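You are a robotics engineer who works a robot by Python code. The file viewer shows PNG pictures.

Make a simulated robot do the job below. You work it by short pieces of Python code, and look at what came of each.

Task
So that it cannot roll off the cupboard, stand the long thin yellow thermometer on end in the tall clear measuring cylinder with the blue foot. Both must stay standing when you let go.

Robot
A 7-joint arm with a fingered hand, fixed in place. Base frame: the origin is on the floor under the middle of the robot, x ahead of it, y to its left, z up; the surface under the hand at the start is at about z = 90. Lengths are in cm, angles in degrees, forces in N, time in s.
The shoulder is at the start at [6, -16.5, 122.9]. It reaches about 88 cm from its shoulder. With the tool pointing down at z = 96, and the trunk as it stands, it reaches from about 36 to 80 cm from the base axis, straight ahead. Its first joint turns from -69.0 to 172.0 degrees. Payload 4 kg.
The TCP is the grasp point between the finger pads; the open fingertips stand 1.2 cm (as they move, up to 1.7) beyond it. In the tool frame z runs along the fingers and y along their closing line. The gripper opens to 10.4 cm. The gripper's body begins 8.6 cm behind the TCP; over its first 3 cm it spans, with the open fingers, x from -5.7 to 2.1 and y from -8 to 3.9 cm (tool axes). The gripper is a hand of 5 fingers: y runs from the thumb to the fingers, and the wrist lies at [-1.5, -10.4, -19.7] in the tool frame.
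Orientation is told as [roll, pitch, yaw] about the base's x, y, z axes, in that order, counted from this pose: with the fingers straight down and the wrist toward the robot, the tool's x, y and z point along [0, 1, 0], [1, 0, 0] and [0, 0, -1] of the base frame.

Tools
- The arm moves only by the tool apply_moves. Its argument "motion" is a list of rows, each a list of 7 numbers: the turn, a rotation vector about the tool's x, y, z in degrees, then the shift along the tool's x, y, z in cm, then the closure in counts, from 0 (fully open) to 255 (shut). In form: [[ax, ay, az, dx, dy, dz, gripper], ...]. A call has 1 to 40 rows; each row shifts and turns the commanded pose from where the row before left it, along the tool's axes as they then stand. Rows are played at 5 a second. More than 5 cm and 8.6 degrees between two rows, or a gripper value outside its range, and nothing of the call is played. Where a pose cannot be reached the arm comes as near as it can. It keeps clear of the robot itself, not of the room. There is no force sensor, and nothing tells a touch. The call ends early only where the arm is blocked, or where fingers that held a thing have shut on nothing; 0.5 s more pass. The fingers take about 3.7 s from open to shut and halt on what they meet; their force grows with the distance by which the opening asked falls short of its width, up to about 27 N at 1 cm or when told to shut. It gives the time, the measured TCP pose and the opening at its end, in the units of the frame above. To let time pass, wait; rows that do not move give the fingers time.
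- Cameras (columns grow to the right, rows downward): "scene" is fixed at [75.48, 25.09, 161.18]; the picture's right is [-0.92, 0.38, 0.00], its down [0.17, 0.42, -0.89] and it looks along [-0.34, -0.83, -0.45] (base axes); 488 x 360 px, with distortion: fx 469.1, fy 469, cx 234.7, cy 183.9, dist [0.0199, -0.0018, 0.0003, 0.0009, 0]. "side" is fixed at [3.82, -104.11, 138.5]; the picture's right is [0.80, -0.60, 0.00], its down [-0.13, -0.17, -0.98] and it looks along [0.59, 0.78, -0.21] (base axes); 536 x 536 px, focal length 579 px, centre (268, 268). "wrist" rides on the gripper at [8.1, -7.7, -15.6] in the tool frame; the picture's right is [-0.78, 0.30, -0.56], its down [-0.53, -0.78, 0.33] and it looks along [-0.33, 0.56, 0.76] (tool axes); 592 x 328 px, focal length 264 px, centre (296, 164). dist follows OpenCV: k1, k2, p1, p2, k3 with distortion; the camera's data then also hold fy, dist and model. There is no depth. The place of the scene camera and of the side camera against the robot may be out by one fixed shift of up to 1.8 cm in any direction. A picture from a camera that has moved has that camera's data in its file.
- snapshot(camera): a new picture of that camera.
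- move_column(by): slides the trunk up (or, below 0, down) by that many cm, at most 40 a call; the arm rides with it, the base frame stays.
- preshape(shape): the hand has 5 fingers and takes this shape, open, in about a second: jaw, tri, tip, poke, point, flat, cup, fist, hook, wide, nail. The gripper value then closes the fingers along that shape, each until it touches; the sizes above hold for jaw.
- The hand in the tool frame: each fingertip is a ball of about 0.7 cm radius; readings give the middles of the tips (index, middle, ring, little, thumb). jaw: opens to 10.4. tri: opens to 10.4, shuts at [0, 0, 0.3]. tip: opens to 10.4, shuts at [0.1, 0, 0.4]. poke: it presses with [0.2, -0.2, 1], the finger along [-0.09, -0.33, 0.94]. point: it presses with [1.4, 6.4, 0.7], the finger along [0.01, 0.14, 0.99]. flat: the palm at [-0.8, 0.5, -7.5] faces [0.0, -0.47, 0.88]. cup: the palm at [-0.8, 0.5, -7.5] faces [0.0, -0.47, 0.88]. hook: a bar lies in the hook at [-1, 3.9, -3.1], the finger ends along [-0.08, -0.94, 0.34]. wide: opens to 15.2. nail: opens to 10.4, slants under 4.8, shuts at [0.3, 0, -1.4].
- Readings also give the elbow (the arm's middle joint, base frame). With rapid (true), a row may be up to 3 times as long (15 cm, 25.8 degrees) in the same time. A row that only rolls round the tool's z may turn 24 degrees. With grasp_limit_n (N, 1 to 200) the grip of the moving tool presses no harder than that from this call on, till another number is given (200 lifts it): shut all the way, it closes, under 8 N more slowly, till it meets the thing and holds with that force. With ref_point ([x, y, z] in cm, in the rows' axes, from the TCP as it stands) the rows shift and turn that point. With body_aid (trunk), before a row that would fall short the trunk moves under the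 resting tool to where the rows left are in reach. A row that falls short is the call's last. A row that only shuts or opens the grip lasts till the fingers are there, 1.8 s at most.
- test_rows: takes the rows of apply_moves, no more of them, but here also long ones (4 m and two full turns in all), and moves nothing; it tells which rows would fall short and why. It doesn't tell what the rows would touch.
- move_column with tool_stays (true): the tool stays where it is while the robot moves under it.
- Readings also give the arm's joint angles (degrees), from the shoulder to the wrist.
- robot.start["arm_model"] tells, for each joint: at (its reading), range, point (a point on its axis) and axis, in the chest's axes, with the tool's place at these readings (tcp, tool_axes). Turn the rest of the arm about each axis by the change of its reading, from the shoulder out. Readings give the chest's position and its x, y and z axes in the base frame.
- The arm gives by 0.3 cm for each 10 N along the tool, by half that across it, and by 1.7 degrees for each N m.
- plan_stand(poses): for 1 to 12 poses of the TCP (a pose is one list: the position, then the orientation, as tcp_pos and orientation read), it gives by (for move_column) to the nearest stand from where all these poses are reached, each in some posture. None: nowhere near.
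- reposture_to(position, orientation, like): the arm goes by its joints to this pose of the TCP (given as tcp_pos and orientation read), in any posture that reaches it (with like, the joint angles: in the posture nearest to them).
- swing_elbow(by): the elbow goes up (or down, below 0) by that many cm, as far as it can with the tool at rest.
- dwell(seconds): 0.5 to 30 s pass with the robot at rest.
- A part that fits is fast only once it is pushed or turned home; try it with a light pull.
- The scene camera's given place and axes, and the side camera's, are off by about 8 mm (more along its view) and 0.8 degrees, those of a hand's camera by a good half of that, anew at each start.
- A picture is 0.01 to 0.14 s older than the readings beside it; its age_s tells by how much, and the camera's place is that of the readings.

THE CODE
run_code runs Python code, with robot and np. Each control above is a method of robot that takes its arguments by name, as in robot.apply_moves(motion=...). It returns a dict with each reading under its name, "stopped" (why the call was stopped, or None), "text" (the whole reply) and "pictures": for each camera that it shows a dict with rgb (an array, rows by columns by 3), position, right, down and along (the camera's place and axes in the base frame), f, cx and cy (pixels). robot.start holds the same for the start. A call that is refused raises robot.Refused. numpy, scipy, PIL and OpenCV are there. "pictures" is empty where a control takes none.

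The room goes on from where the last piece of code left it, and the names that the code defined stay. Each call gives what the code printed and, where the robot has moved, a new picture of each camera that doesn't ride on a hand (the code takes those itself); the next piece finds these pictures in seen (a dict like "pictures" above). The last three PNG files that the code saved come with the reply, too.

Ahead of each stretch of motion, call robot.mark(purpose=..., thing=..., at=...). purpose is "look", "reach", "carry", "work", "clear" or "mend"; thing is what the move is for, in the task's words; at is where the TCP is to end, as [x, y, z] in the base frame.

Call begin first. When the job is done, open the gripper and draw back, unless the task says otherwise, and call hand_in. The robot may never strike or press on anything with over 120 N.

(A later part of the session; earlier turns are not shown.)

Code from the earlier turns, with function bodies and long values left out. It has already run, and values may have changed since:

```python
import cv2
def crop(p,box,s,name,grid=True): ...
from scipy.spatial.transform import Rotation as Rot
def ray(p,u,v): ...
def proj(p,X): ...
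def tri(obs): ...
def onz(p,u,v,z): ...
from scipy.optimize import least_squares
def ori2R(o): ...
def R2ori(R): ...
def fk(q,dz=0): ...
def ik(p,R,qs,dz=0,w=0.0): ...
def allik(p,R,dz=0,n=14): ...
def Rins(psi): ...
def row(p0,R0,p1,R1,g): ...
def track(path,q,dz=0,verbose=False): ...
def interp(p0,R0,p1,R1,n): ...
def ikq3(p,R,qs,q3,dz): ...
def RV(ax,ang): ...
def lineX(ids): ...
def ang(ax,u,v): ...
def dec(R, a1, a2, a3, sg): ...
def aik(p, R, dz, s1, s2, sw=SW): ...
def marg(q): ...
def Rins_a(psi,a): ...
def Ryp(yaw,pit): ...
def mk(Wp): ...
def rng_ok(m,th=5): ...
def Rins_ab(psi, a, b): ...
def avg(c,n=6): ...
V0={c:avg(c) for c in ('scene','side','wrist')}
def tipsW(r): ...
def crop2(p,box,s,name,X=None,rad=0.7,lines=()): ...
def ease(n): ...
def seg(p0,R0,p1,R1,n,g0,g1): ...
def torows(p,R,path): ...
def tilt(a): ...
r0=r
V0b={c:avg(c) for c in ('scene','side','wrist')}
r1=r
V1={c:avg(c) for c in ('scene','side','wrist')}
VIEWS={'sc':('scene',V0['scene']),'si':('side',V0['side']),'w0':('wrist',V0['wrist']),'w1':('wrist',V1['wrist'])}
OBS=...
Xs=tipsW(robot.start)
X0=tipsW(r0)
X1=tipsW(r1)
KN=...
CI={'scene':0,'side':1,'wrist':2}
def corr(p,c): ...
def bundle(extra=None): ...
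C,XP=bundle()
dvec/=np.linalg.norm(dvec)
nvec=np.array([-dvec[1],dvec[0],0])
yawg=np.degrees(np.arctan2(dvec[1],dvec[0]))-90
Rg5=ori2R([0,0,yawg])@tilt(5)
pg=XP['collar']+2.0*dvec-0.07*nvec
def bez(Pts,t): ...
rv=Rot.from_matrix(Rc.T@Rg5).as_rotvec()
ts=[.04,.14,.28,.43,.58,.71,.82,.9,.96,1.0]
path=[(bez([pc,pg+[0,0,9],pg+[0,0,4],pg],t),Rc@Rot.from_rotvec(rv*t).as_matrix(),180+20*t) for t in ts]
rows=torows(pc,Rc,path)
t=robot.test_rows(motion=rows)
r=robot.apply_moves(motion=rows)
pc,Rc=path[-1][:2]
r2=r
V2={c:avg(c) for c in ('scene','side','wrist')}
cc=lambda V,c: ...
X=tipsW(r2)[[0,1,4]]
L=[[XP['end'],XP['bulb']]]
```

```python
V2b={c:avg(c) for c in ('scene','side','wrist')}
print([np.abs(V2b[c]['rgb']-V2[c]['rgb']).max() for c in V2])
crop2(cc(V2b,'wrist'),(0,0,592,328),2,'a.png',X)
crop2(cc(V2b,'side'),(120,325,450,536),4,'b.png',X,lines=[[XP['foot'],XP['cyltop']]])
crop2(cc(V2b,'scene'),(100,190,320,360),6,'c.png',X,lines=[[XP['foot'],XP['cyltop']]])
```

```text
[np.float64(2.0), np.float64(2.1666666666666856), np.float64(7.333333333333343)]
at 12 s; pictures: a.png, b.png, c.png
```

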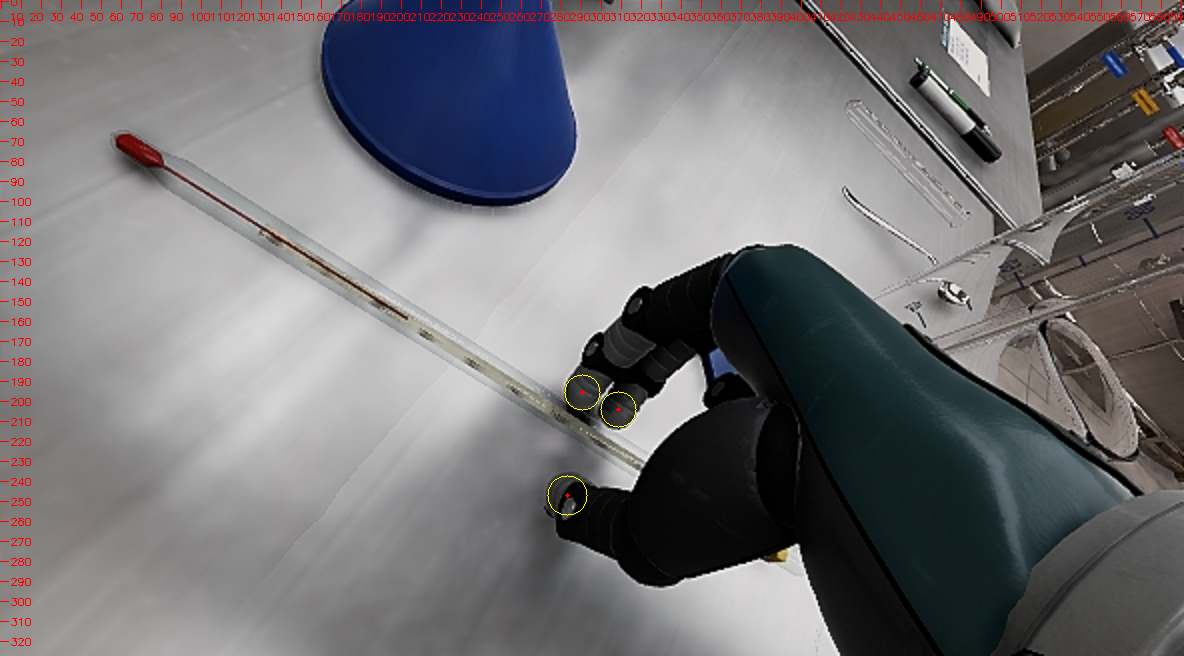

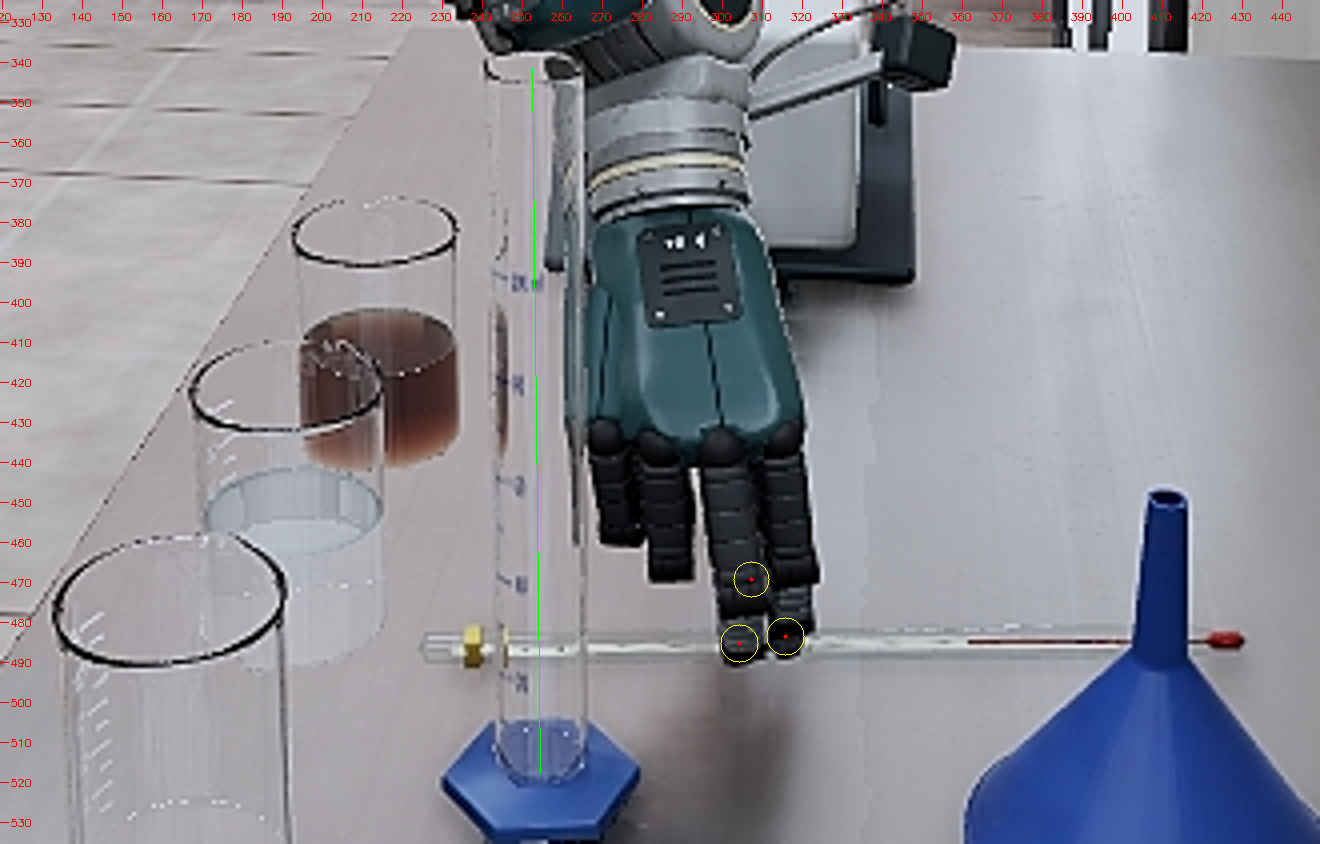

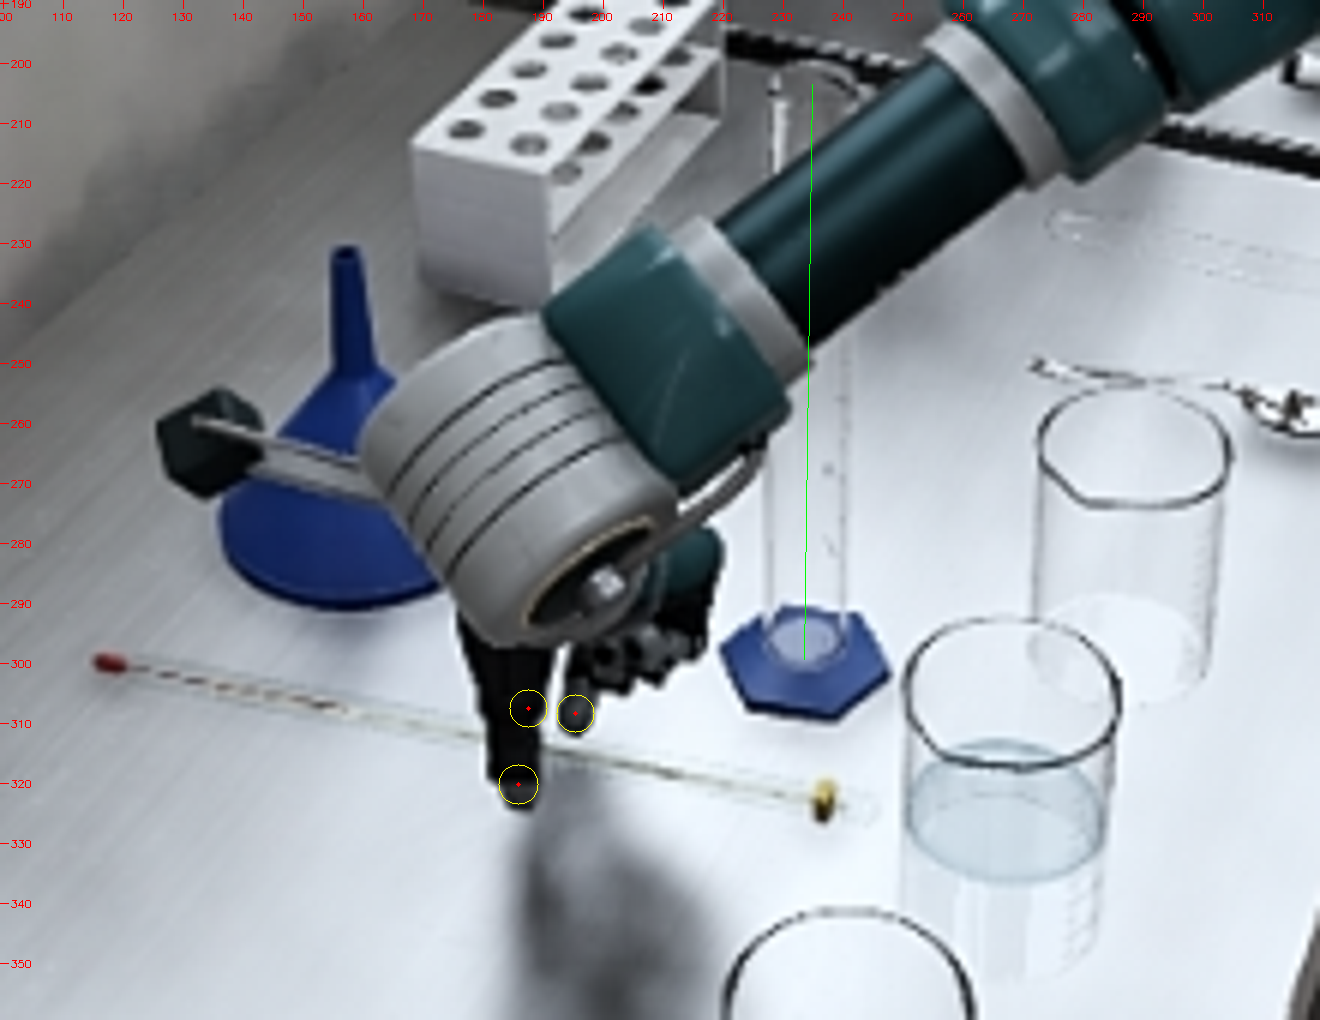

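```python
VIEWS['w2']=('wrist',V2['wrist'])
OBS['bulb2']={'sc':(117.7,300),'si':(425.8,484.5),'w2':(70,74.6)}
OBS['collar2']={'sc':(236.9,322.9),'si':(237.7,486.2)}
OBS['end2']={'sc':(245.9,324),'si':(224.5,486.4)}
X2=tipsW(r2)
KN+=[('w2',X2[0],(290.8,195.7),.6),('w2',X2[1],(308.2,205),.6),('sc',X2[1],(195.6,308.8),.6),('sc',X2[4],(186,320.4),.8),('si',X2[0],(315.8,484),.8),('si',X2[1],(304,486),.8)]
C,XP=bundle()
dvec=XP['bulb2']-XP['collar2'];dvec[2]=0;print(np.linalg.norm(dvec));dvec/=np.linalg.norm(dvec);nvec=np.array([-dvec[1],dvec[0],0])
yawg=np.degrees(np.arctan2(dvec[1],dvec[0]))-90;print(yawg)
for k in ('cyltop','b1','b2','b3','ftip','end2','bulb2'):
    e=XP[k]-XP['collar2'];print(k,'d %.2f n %.2f'%(e@dvec,e@nvec))
e=np.array(r2['tcp_pos'])-XP['collar2'];print('tcp d %.2f n %.2f'%(e@dvec,e@nvec))
def circ(c,rad): t=np.linspace(0,2*np.pi,40);return np.array(c)+rad*np.c_[np.cos(t),np.sin(t),0*t]
LL=[circ(XP[k],3.35) for k in('b1','b2','b3')]+[circ(XP['cyltop'],1.5)]
crop2(cc(V2b,'side'),(120,325,330,536),5,'b.png',X,lines=LL)
crop2(cc(V2b,'wrist'),(50,55,100,95),16,'a.png',[XP['bulb2']],rad=.3)
crop2(cc(V2b,'wrist'),(365,255,415,300),16,'c.png',[XP['collar2'],XP['end2']],rad=.65)
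```

```text
r1 sc [-0.22  1.09]
tip sc (265.8, 174.8) [-1.35 -0.16]
tip w0 (307.8, 155.5) [-0.58  1.3 ]
tip w0 (322.5, 166.3) [-0.11  1.16]
tip w0 (340, 174.5) [-0.74  2.06]
tip w1 (281, 252) [ 1.61 -0.19]
[[-0.12  0.32  0.02 -0.23  0.69 -0.42]
 [ 0.22 -0.28 -0.81  0.06  0.3   0.36]
 [-0.14 -0.44  0.01  0.35  0.3  -0.18]] 14.86575126517813
bulb [ 74.91 -62.37  90.6 ] [0.1  0.11 0.11]
collar [ 52.58 -47.03  90.58] [0.06 0.06 0.09]
end [ 51.02 -45.9   90.57] [0.08 0.06 0.1 ]
cyltop [ 43.37 -49.78 114.98] [0.08 0.06 0.08]
foot [ 43.36 -49.79  90.45] [0.07 0.06 0.09]
ftip [ 56.15 -64.59 102.52] [0.09 0.07 0.08]
b1 [ 32.   -46.29  99.42] [0.1  0.13 0.1 ]
b2 [ 41.82 -36.44  99.38] [0.09 0.12 0.09]
b3 [ 51.88 -26.51  99.26] [0.1  0.11 0.11]
rod [ 92.71 -15.29 122.95] [0.22 0.17 0.15]
probe [ 86.48  -8.75 119.85] [0.22 0.16 0.16]
h1 [ 46.97 -80.24  97.46] [0.34 0.67 0.45]
h2 [ 44.72 -78.02  97.44] [0.32 0.55 0.39]
h3 [ 34.02 -88.6   97.44] [0.45 0.69 0.4 ]
r1 [ 44.72 -75.54  89.99] [0.34 0.57 0.56]
c1 [-32.25 -97.63  90.11] [1.04 0.79 0.48]
c2 [-21.84 -86.44  90.05] [0.83 0.61 0.42]
c3 [ -23.92 -104.1    90.31] [1.02 0.89 0.49]
bulb2 [ 67.1  -59.1   90.63] [0.08 0.09 0.09]
collar2 [ 45.56 -42.68  90.6 ] [0.09 0.11 0.1 ]
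end2 [ 43.98 -41.63  90.66] [0.09 0.11 0.1 ]
27.086209648704738
-127.30221926021886
cyltop d 2.56 n -6.97
b1 d -8.60 n -11.08
b2 d -6.76 n 2.70
b3 d -4.77 n 16.70
ftip d 21.71 n -11.00
end2 d -1.89 n -0.12
bulb2 d 27.09 n 0.00
tcp d 10.19 n 0.89
at 12 s; pictures: b.png, a.png, c.png
```

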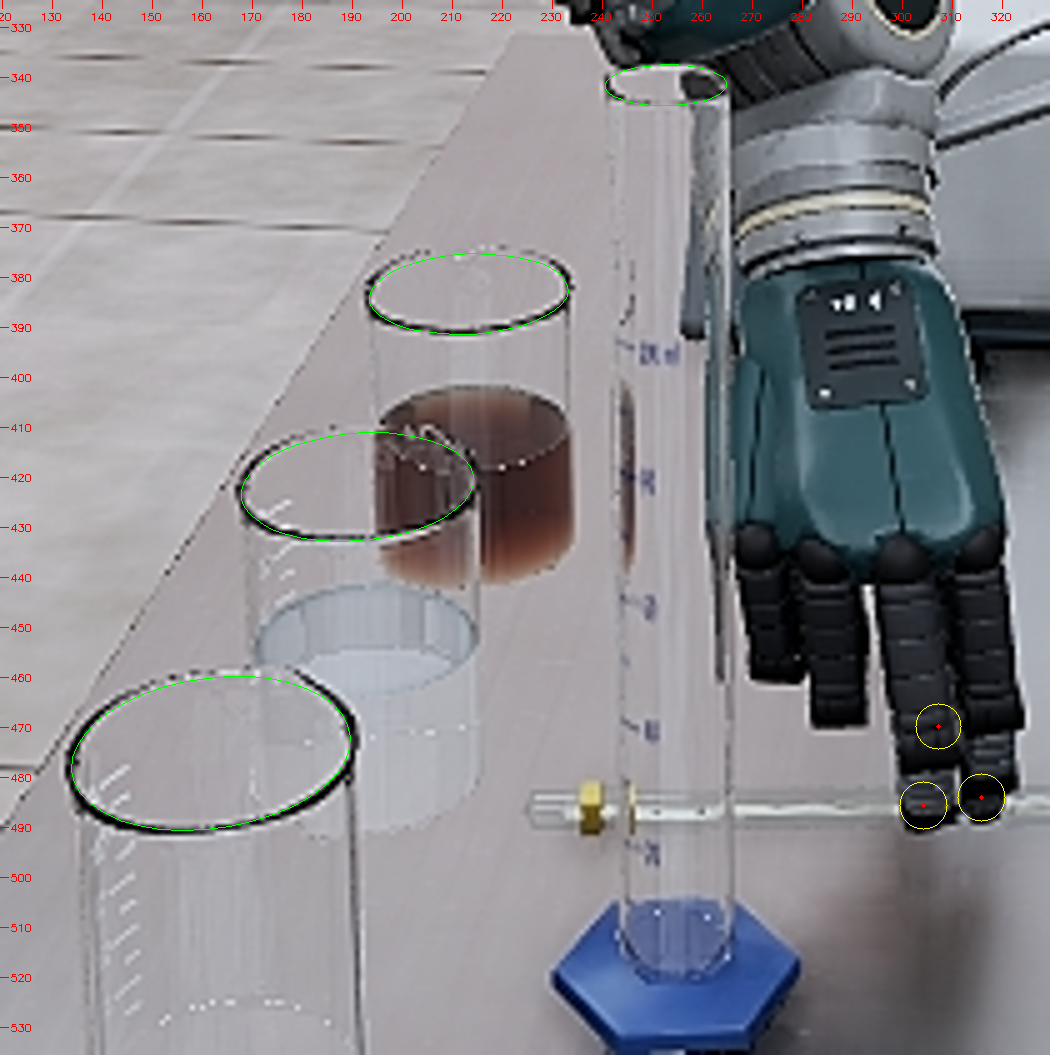

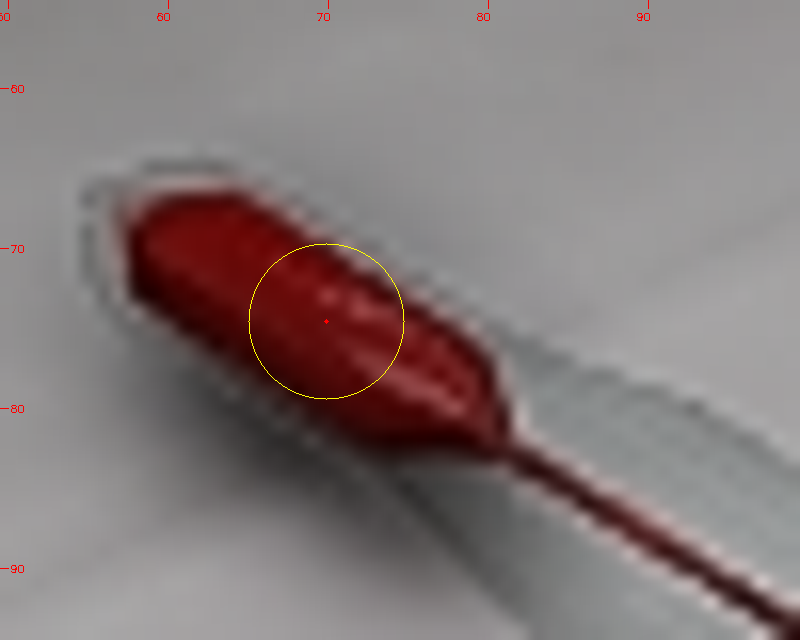

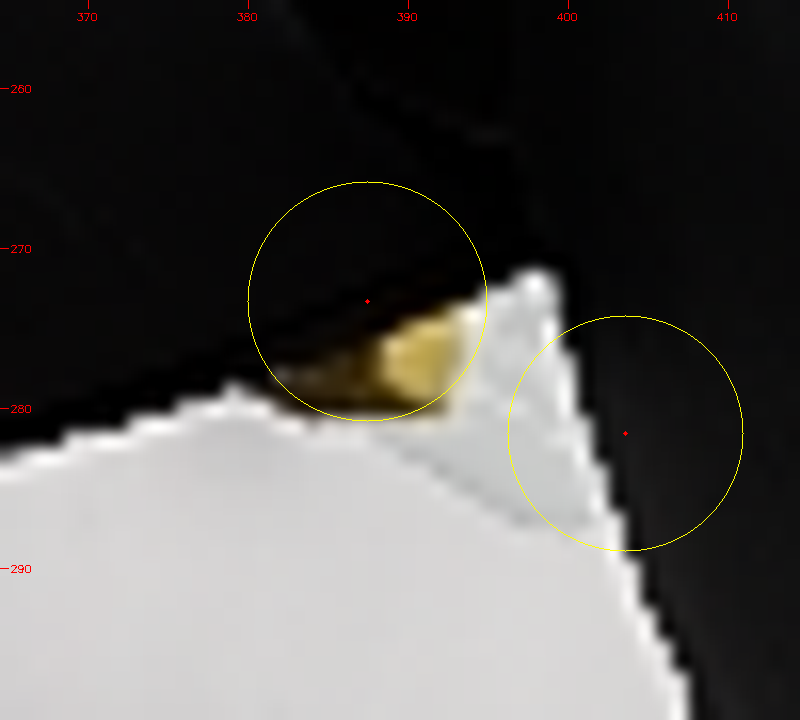

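```python
def PT(d,n,z,o=None):
    p=(XP['collar2'] if o is None else o)+d*dvec+n*nvec;p[2]=z;return p
Rg5=ori2R([0,0,yawg])@tilt(5)
Rm=Rc@Rot.from_rotvec(Rot.from_matrix(Rc.T@Rg5).as_rotvec()*.5).as_matrix()
path=[(PT(9.9,0.4,91.58),Rm,200),(PT(9.4,0.0,91.3),Rg5,200),(PT(9.2,-0.07,90.95),Rg5,200),(PT(9.2,-0.07,90.95),Rg5,255)]
nxt=[(PT(9.3,0,91.6),Rg5,255),(PT(13,2.5,91.6),Rg5,255),(PT(13,2.5,91.0),Rg5,255)]
print(robot.test_rows(motion=torows(pc,Rc,path+nxt))['text'])
def go(path,**k):
    global pc,Rc
    rows=torows(pc,Rc,path)
    rows=[[0.0 if abs(v)<1e-6 else v for v in rw] for rw in rows]
    t=robot.test_rows(motion=rows);assert 'would fall short' not in t,t['text']
    r=robot.apply_moves(motion=rows,**k);print(r['text'],r['stopped']);pc,Rc=path[-1][:2]
    return r
def look(n=4): return {c:avg(c,n) for c in ('scene','side','wrist')}
robot.mark(purpose='mend',thing='long thin yellow thermometer',at=[float(v) for v in PT(9.2,-0.07,90.95)])
r3=go(path,grasp_limit_n=10);V3=look(2)
X=tipsW(r3)[[0,1,4]];print(X);L=[[XP['end2'],XP['bulb2']]]
crop2(cc(V3,'wrist'),(215,155,365,275),8,'a.png',X,lines=L)
crop2(cc(V3,'wrist'),(0,0,592,328),2,'b.png',X,lines=L)
```

```text
every row is in reach
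fingertips at the last pose, as now bent (base frame): [[57.0, -50.5, 90.9], [55.6, -49.6, 90.7], [55.5, -46.2, 96.5], [54.6, -45.4, 97.0], [58.7, -47.0, 90.9]]
time: 14.3
tcp_pos: [52.84, -48.33, 91.27]
orientation: [5.1, 0.1, -127.1]
finger_gap: 0.6
shape: tri
fingertips: [[0.88, 0.86, 0.49], [-0.84, 1.01, 0.26], [-2.48, -0.7, -6.16], [-3.64, -0.69, -6.59], [0.03, -1.04, 0.29]]
joint angles: [59.0, 43.5, -87.2, 48.4, -124.3, 85.9, -36.7]
elbow: [28.23, -38.42, 126.56]
joints allow a turn about the tool's z of: [20.0, -190.0]
trunk travel left (down, up): [-89.4, 1.6]
chest position: [0.32, -0.48, 139.87]
chest axes: [[1.0, 0.0002, -0.0023], [-0.0002, 1.0, 0.0032], [0.0023, -0.0032, 1.0]] None
[[ 53.06 -49.57  90.86]
 [ 51.58 -48.64  90.93]
 [ 53.51 -47.53  90.99]]
at 14 s; pictures: scene, side, a.png, b.png
```

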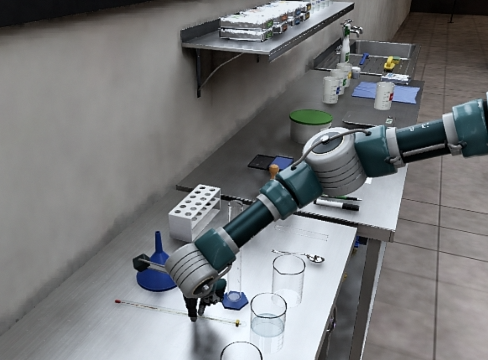

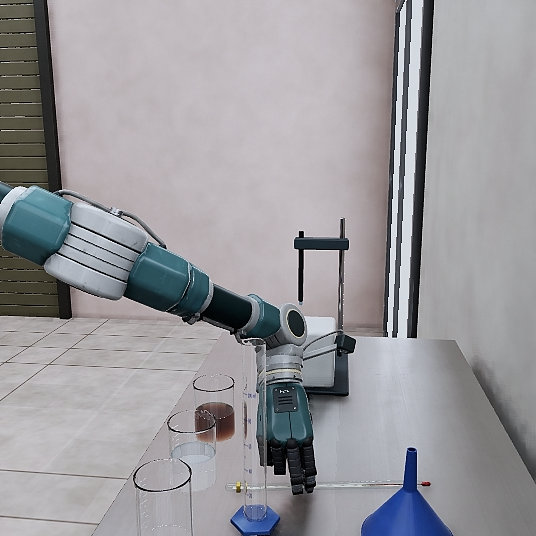

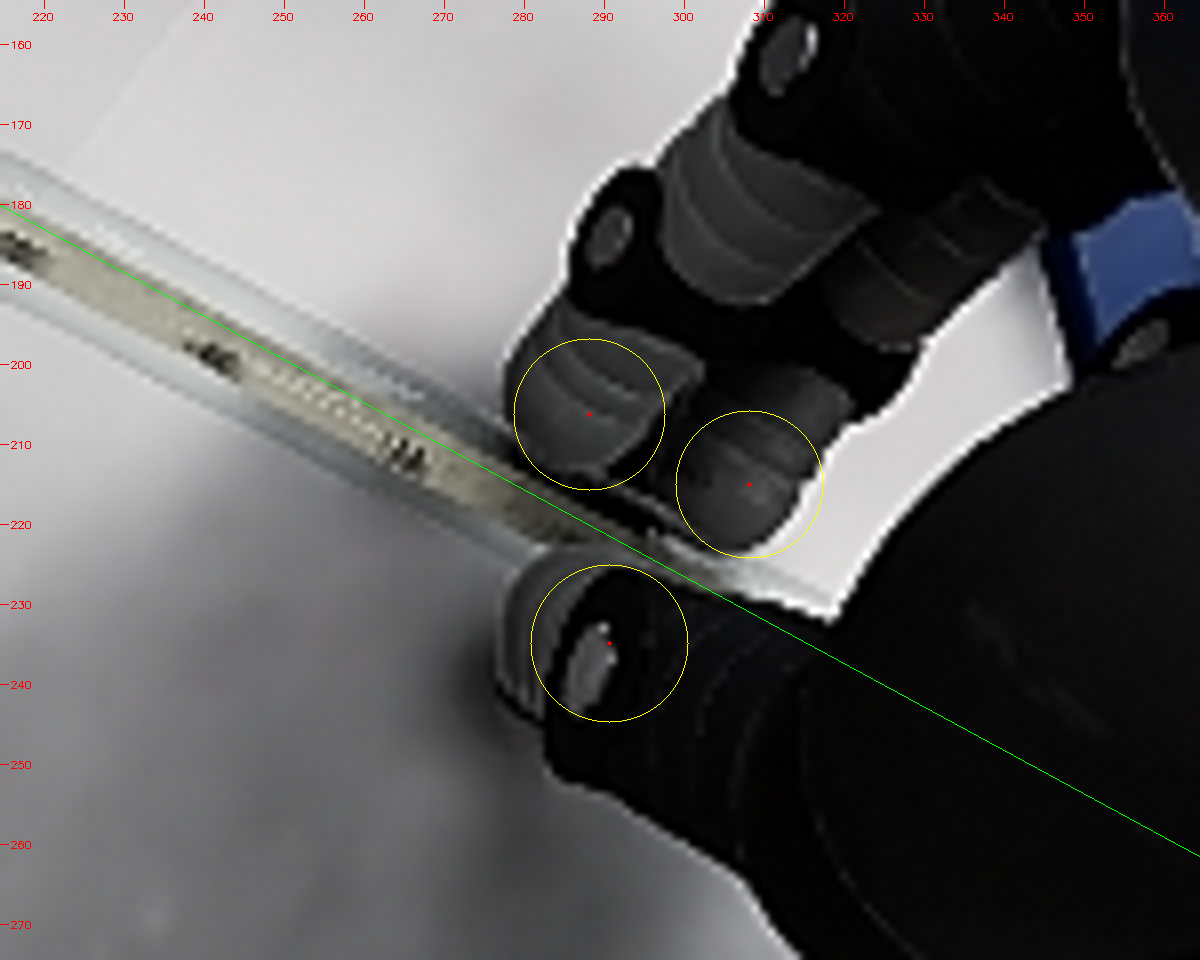

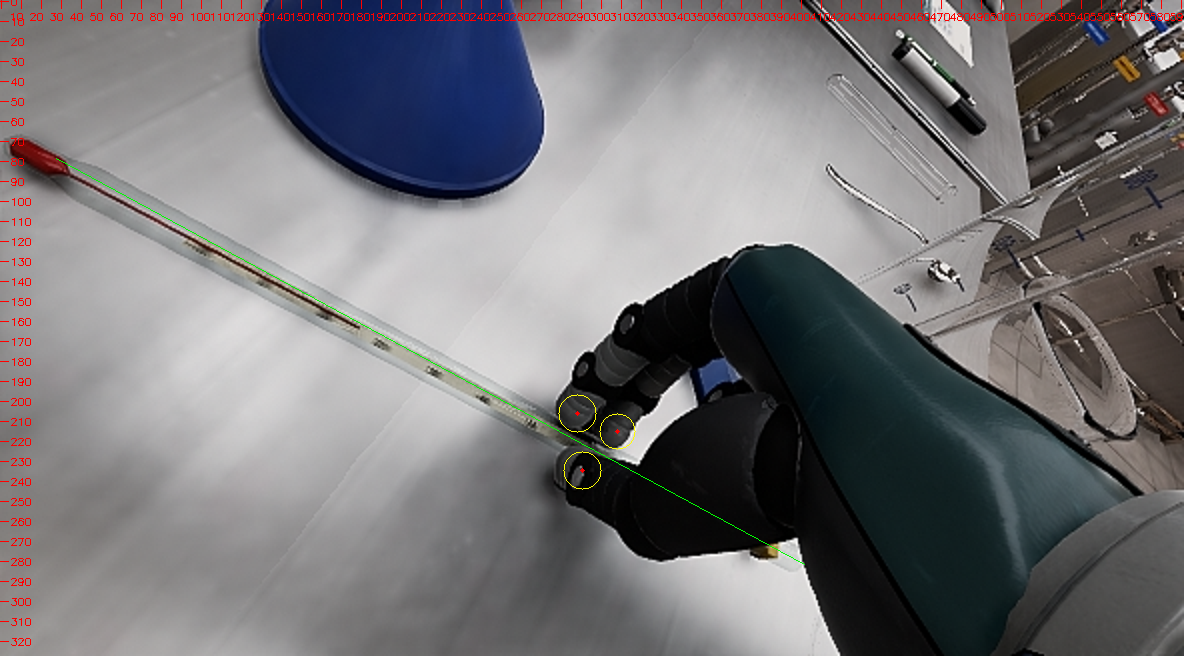

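```python
path=[(PT(9.2,-0.07,91.5),Rg5,255),(PT(9.5,0.15,91.95),Rg5,255),(PT(10.4,0.8,92.1),Rg5,255),(PT(11.6,1.65,92.1),Rg5,255),(PT(12.6,2.35,92.1),Rg5,255),(PT(13,2.6,92.0),Rg5,255)]
robot.mark(purpose='mend',thing='long thin yellow thermometer',at=[float(v) for v in PT(13,2.6,91.1)])
r4=go(path);V4=look(2)
X=tipsW(r4)[[0,1,4]];print(X)
sh=np.array(r4['tcp_pos'])-r3['tcp_pos'];L=[[XP['end2']+sh,XP['bulb2']+sh]]
crop2(cc(V4,'wrist'),(0,40,450,310),3,'a.png',X,lines=L)
crop2(cc(V4,'side'),(240,445,470,500),6,'b.png',X,lines=L)
crop2(cc(V4,'scene'),(80,285,240,340),8,'c.png',X,lines=L)
```

```text
time: 16.6
tcp_pos: [57.61, -48.47, 92.23]
orientation: [5.0, 0.1, -127.1]
finger_gap: 0.56
shape: tri
fingertips: [[0.88, 0.86, 0.49], [-0.78, 0.94, 0.35], [-2.52, -0.62, -6.05], [-3.7, -0.67, -6.71], [0.03, -1.04, 0.29]]
joint angles: [62.4, 31.8, -87.0, 26.3, -123.8, 82.6, -47.1]
elbow: [32.62, -32.45, 126.19]
joints allow a turn about the tool's z of: [0.0, -130.0]
trunk travel left (down, up): [-89.4, 1.6]
chest position: [0.34, -0.59, 139.91]
chest axes: [[1.0, 0.0, -0.003], [0.0, 1.0, 0.0033], [0.003, -0.0033, 1.0]] None
[[ 57.82 -49.71  91.82]
 [ 56.45 -48.77  91.81]
 [ 58.28 -47.67  91.95]]
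at 17 s; pictures: scene, side, a.png, b.png, c.png
```

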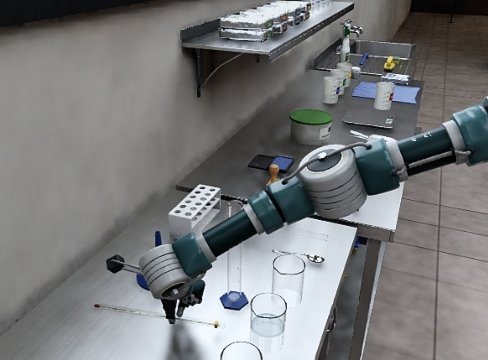

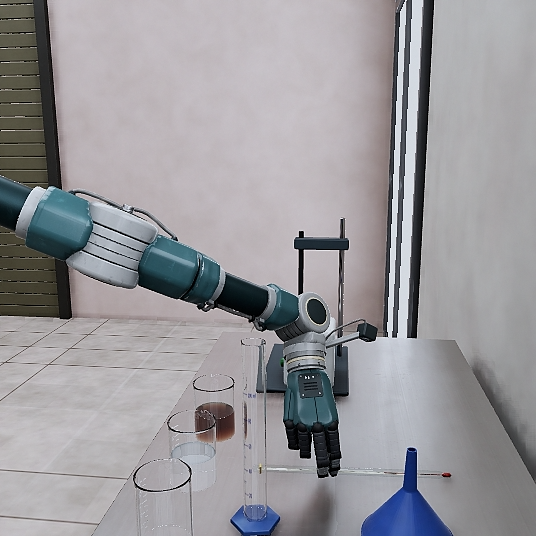

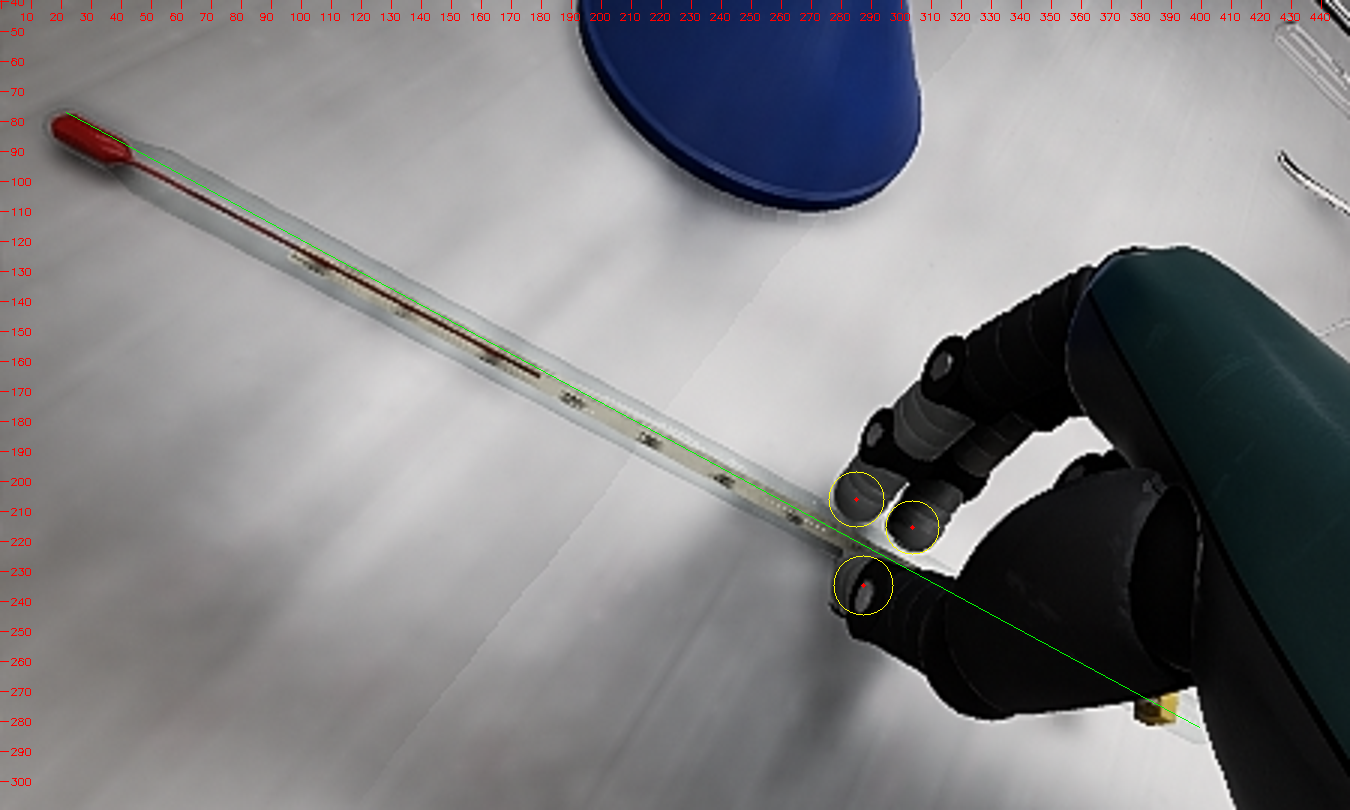

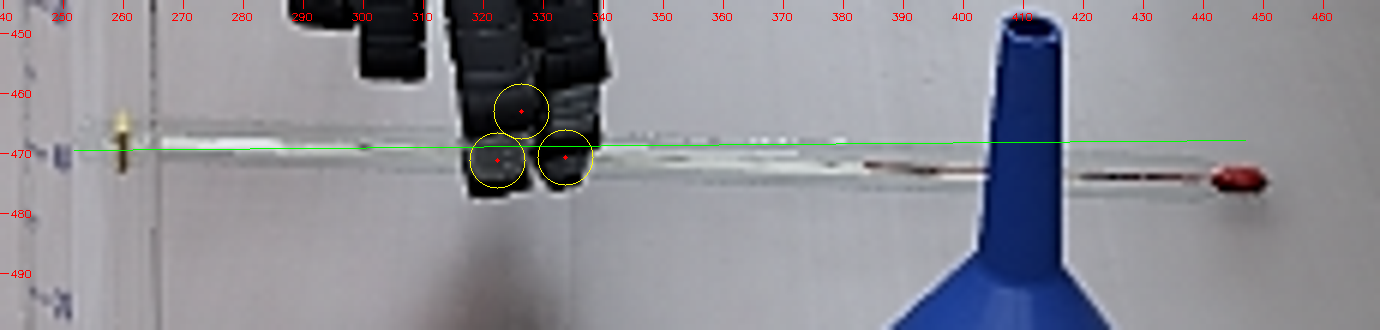

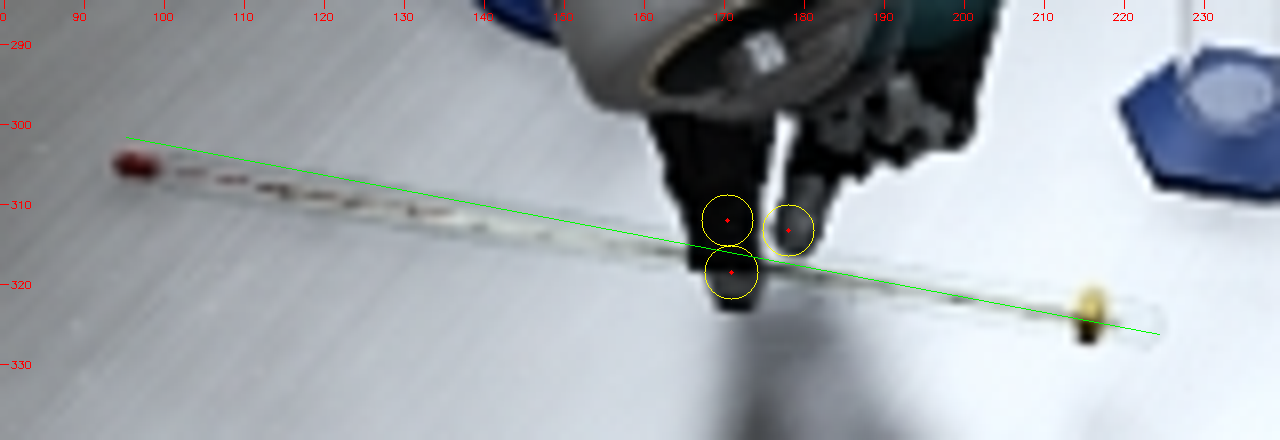

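```python
def redc(p,uv,w=9):
    u,v=int(round(uv[0])),int(round(uv[1]));x0,y0=max(u-w,0),max(v-w,0);a=p['rgb'][y0:v+w+1,x0:u+w+1].astype(float)
    s=(a[...,0]-a[...,1])/(a[...,0]+a[...,1]+20);s=np.clip((s-0.3*s.max())/(0.3*s.max()),0,1)
    yy,xx=np.mgrid[:s.shape[0],:s.shape[1]];return (x0+(s*xx).sum()/s.sum(),y0+(s*yy).sum()/s.sum())
for V,rr,g in ((V2,r2,XP['bulb2']),(V3,r3,XP['bulb2']),(V4,r4,XP['bulb2']+sh*[1,1,0])):
    o=[(cc(V,c),*redc(V[c],proj(cc(V,c),g),w)) for c,w in (('scene',6),('side',7),('wrist',22))]
    print([np.round(x[1:],1) for x in o],tri(o[:2])[0],tri(o)[0],np.array(tri(o)[1]))
col4=tri([(cc(V4,'scene'),215.6,323.8),(cc(V4,'wrist'),385.5,274)]);print(col4)
crop2(cc(V3,'side'),(275,470,330,505),18,'a.png',tipsW(r3)[[0,1,4]])
crop2(cc(V4,'side'),(300,455,355,490),18,'b.png',tipsW(r4)[[0,1,4]])
a=np.concatenate([V3['wrist']['rgb'][180:260,240:330],V4['wrist']['rgb'][180:260,240:330]],1);a=255*(a/255)**0.6
crop(a,(0,0,180,80),8,'c.png',False)
```

```text
[array([117.9, 300.3]), array([425.8, 484.9]), array([69.2, 74.9])] [ 67.17 -59.09  90.56] [ 67.16 -59.1   90.57] [0.02 0.01 0.02]
[array([117.3, 301.2]), array([425.8, 483.6]), array([19.3, 78.6])] [ 67.38 -58.88  90.56] [ 67.38 -58.94  90.6 ] [0.1  0.02 0.11]
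[array([ 96.5, 305.3]), array([446. , 474.7]), array([30. , 86.2])] [ 71.75 -59.25  90.52] [ 71.74 -59.3   90.55] [0.05 0.05 0.09]
(array([ 50.28, -42.84,  91.9 ]), [np.float64(0.01963956115831431), np.float64(0.019639561158324454)])
at 17 s; pictures: a.png, b.png, c.png
```

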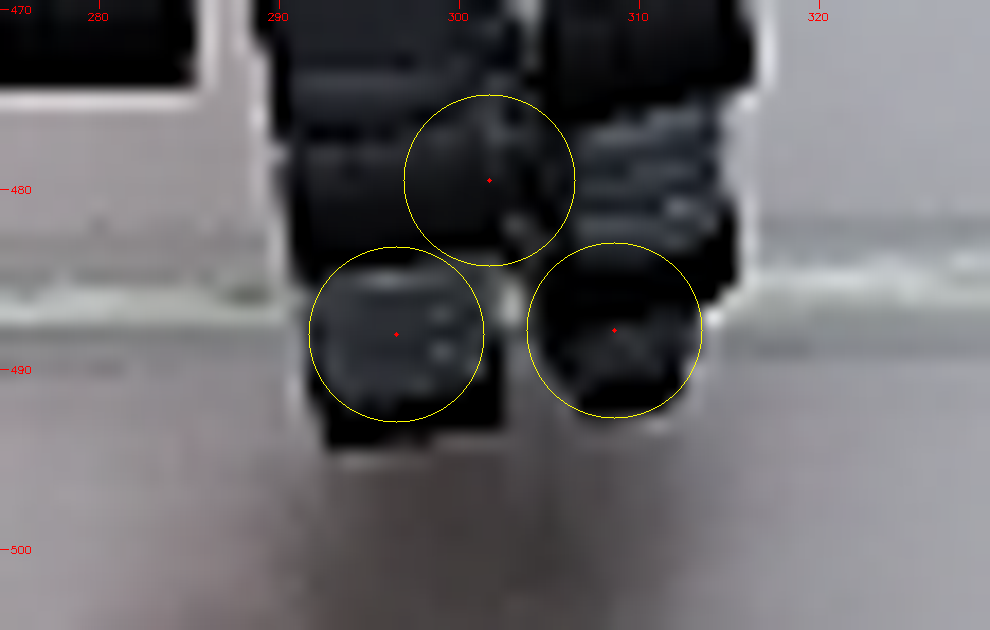

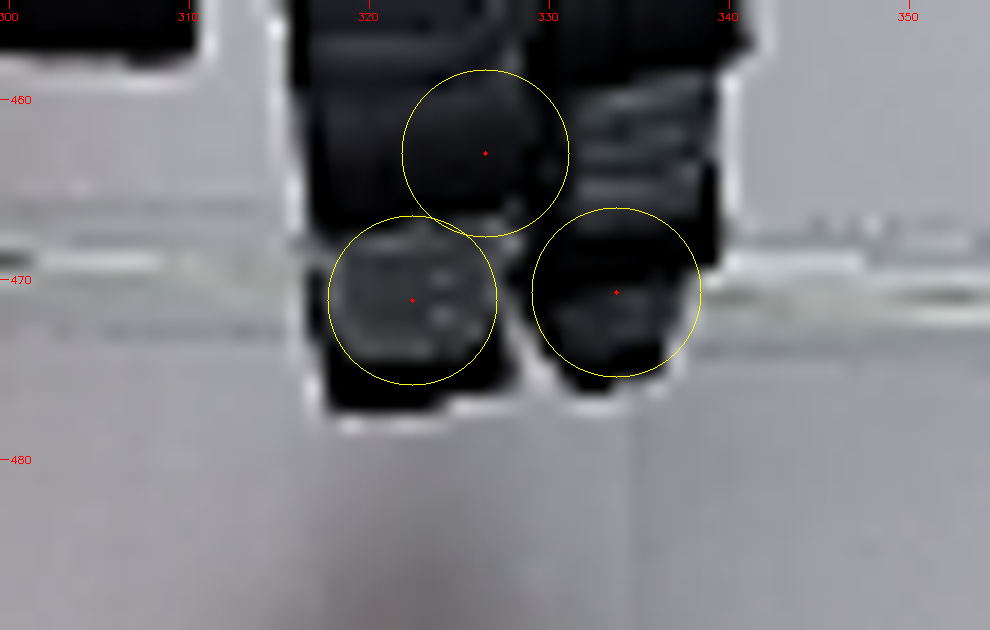

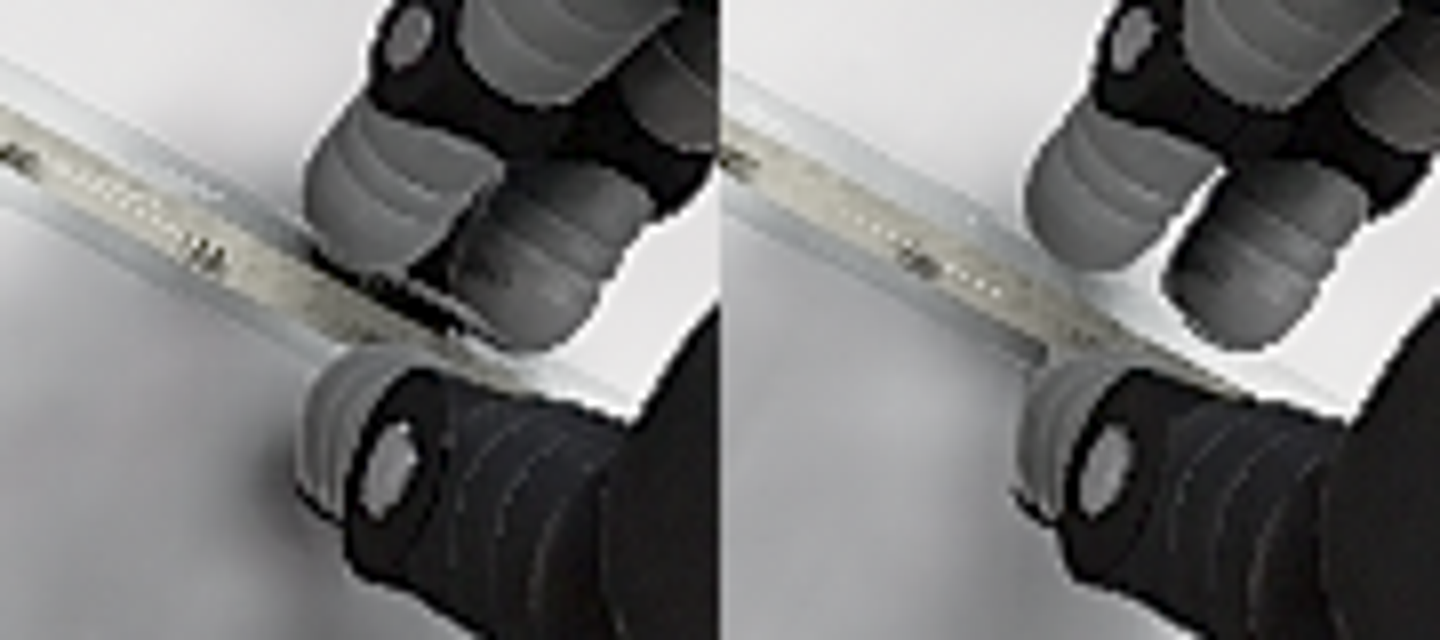

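```python
V4=look(4)
r5=robot.dwell(seconds=3);print(r5['text']);V5=look(4)
def shift(A,B,box):
    x0,y0,x1,y1=box;a=A['rgb'][y0:y1,x0:x1].mean(2).astype(np.float32);b=B['rgb'][y0:y1,x0:x1].mean(2).astype(np.float32)
    a=cv2.GaussianBlur(a,(0,0),1);b=cv2.GaussianBlur(b,(0,0),1);gy,gx=np.gradient((a+b)/2)
    M=np.c_[gx.ravel(),gy.ravel(),np.ones(a.size)];return np.linalg.lstsq(M,(a-b).ravel(),rcond=None)[0][:2]
for nm,c,b in (('rod','wrist',(225,185,272,222)),('index','wrist',(272,185,300,212)),('collar','wrist',(375,274,396,286)),('bulb','wrist',(10,70,50,100)),('rod side','side',(268,460,312,478)),('collar scene','scene',(208,316,224,332)),('fing side','side',(312,466,342,482))):
    print(nm,shift(V4[c],V5[c],b))
a=np.concatenate([V4['wrist']['rgb'][180:260,240:330],V5['wrist']['rgb'][180:260,240:330]],1);a=255*(a/255)**0.6
crop(a,(0,0,180,80),8,'c.png',False)
```

```text
time: 19.6
tcp_pos: [57.61, -48.47, 92.23]
orientation: [5.0, 0.1, -127.1]
finger_gap: 0.56
shape: tri
fingertips: [[0.88, 0.86, 0.49], [-0.78, 0.94, 0.35], [-2.52, -0.62, -6.05], [-3.7, -0.67, -6.71], [0.03, -1.04, 0.29]]
joint angles: [62.4, 31.8, -87.0, 26.3, -123.8, 82.6, -47.1]
elbow: [32.62, -32.45, 126.19]
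trunk travel left (down, up): [-89.4, 1.6]
chest position: [0.34, -0.59, 139.91]
chest axes: [[1.0, 0.0, -0.0031], [0.0, 1.0, 0.0033], [0.0031, -0.0033, 1.0]]
rod [ 0.15 -0.02]
index [ 0.02 -0.05]
collar [0.06 0.14]
bulb [ 0.25 -0.36]
rod side [-0.14 -0.  ]
collar scene [0.   0.09]
fing side [-0.14  0.  ]
at 20 s; pictures: scene, side, c.png
```

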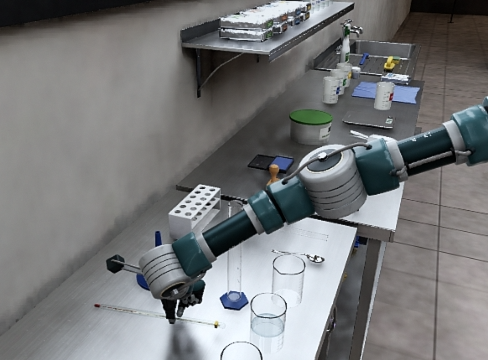

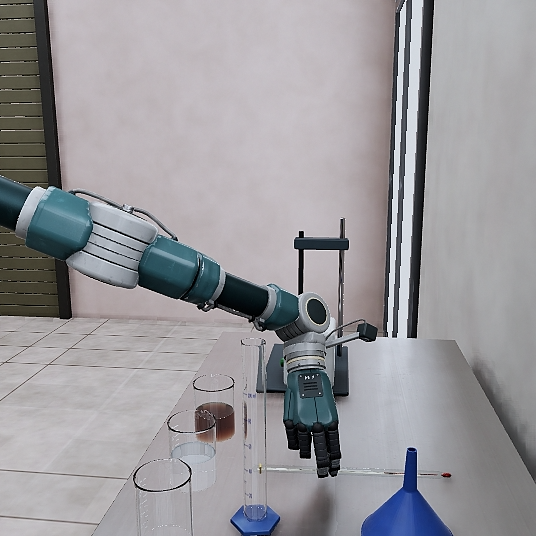

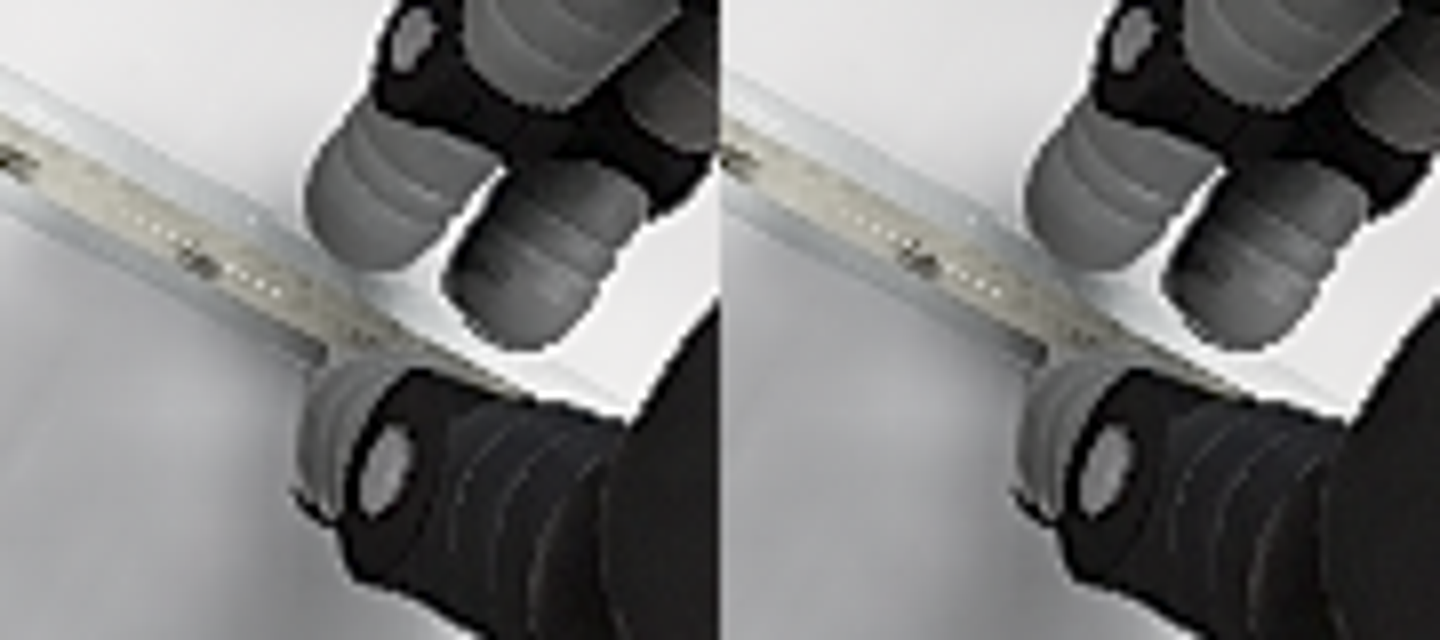

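```python
co=np.array([50.28,-42.84,90.6])
e=pc-co;d0,n0=e@dvec,e@nvec;print(d0,n0)
path=[(PT(d0,n0,91.5,co),Rg5,255),(PT(d0,n0,91.1,co),Rg5,255),(PT(d0,n0,91.1,co),Rg5,197)]
for t,z in zip((.06,.25,.5,.75,.93,1),(91.3,91.45,91.5,91.45,91.3,91.15)):
    path.append((PT(d0+(2.0-d0)*t,n0+(-0.06-n0)*t,z,co),Rg5,197))
robot.mark(purpose='mend',thing='long thin yellow thermometer',at=[float(v) for v in path[-1][0]])
r6=go(path);V6=look(3)
X=tipsW(r6)[[0,1,4]];print(X);L=[[co-1.9*dvec,co+27.1*dvec]]
crop2(cc(V6,'wrist'),(215,155,365,275),8,'a.png',np.r_[X,[co]],lines=L)
crop2(cc(V6,'side'),(240,445,470,500),6,'b.png',X,lines=L)
crop2(cc(V6,'scene'),(80,285,240,340),8,'c.png',np.r_[X,[co]],lines=L)
```

```text
9.149956410722314 -0.13805463407082733
time: 23.1
tcp_pos: [51.94, -44.07, 91.37]
orientation: [5.0, 0.1, -127.1]
finger_gap: 2.33
shape: tri
fingertips: [[0.88, 1.84, 0.38], [-0.8, 1.89, 0.46], [-2.52, -0.73, -5.57], [-3.59, -0.78, -6.19], [0.03, -2.02, 0.32]]
joint angles: [58.7, 44.7, -87.7, 58.3, -124.2, 90.1, -29.2]
elbow: [27.7, -39.21, 126.63]
joints allow a turn about the tool's z of: [50.0, -180.0]
trunk travel left (down, up): [-89.4, 1.6]
chest position: [0.29, -0.6, 139.91]
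chest axes: [[1.0, 0.0, -0.0027], [0.0, 1.0, 0.0034], [0.0027, -0.0034, 1.0]] None
[[ 51.56 -46.09  91.06]
 [ 50.2  -45.12  90.84]
 [ 53.2  -42.49  91.06]]
at 23 s; pictures: scene, side, a.png, b.png, c.png
```

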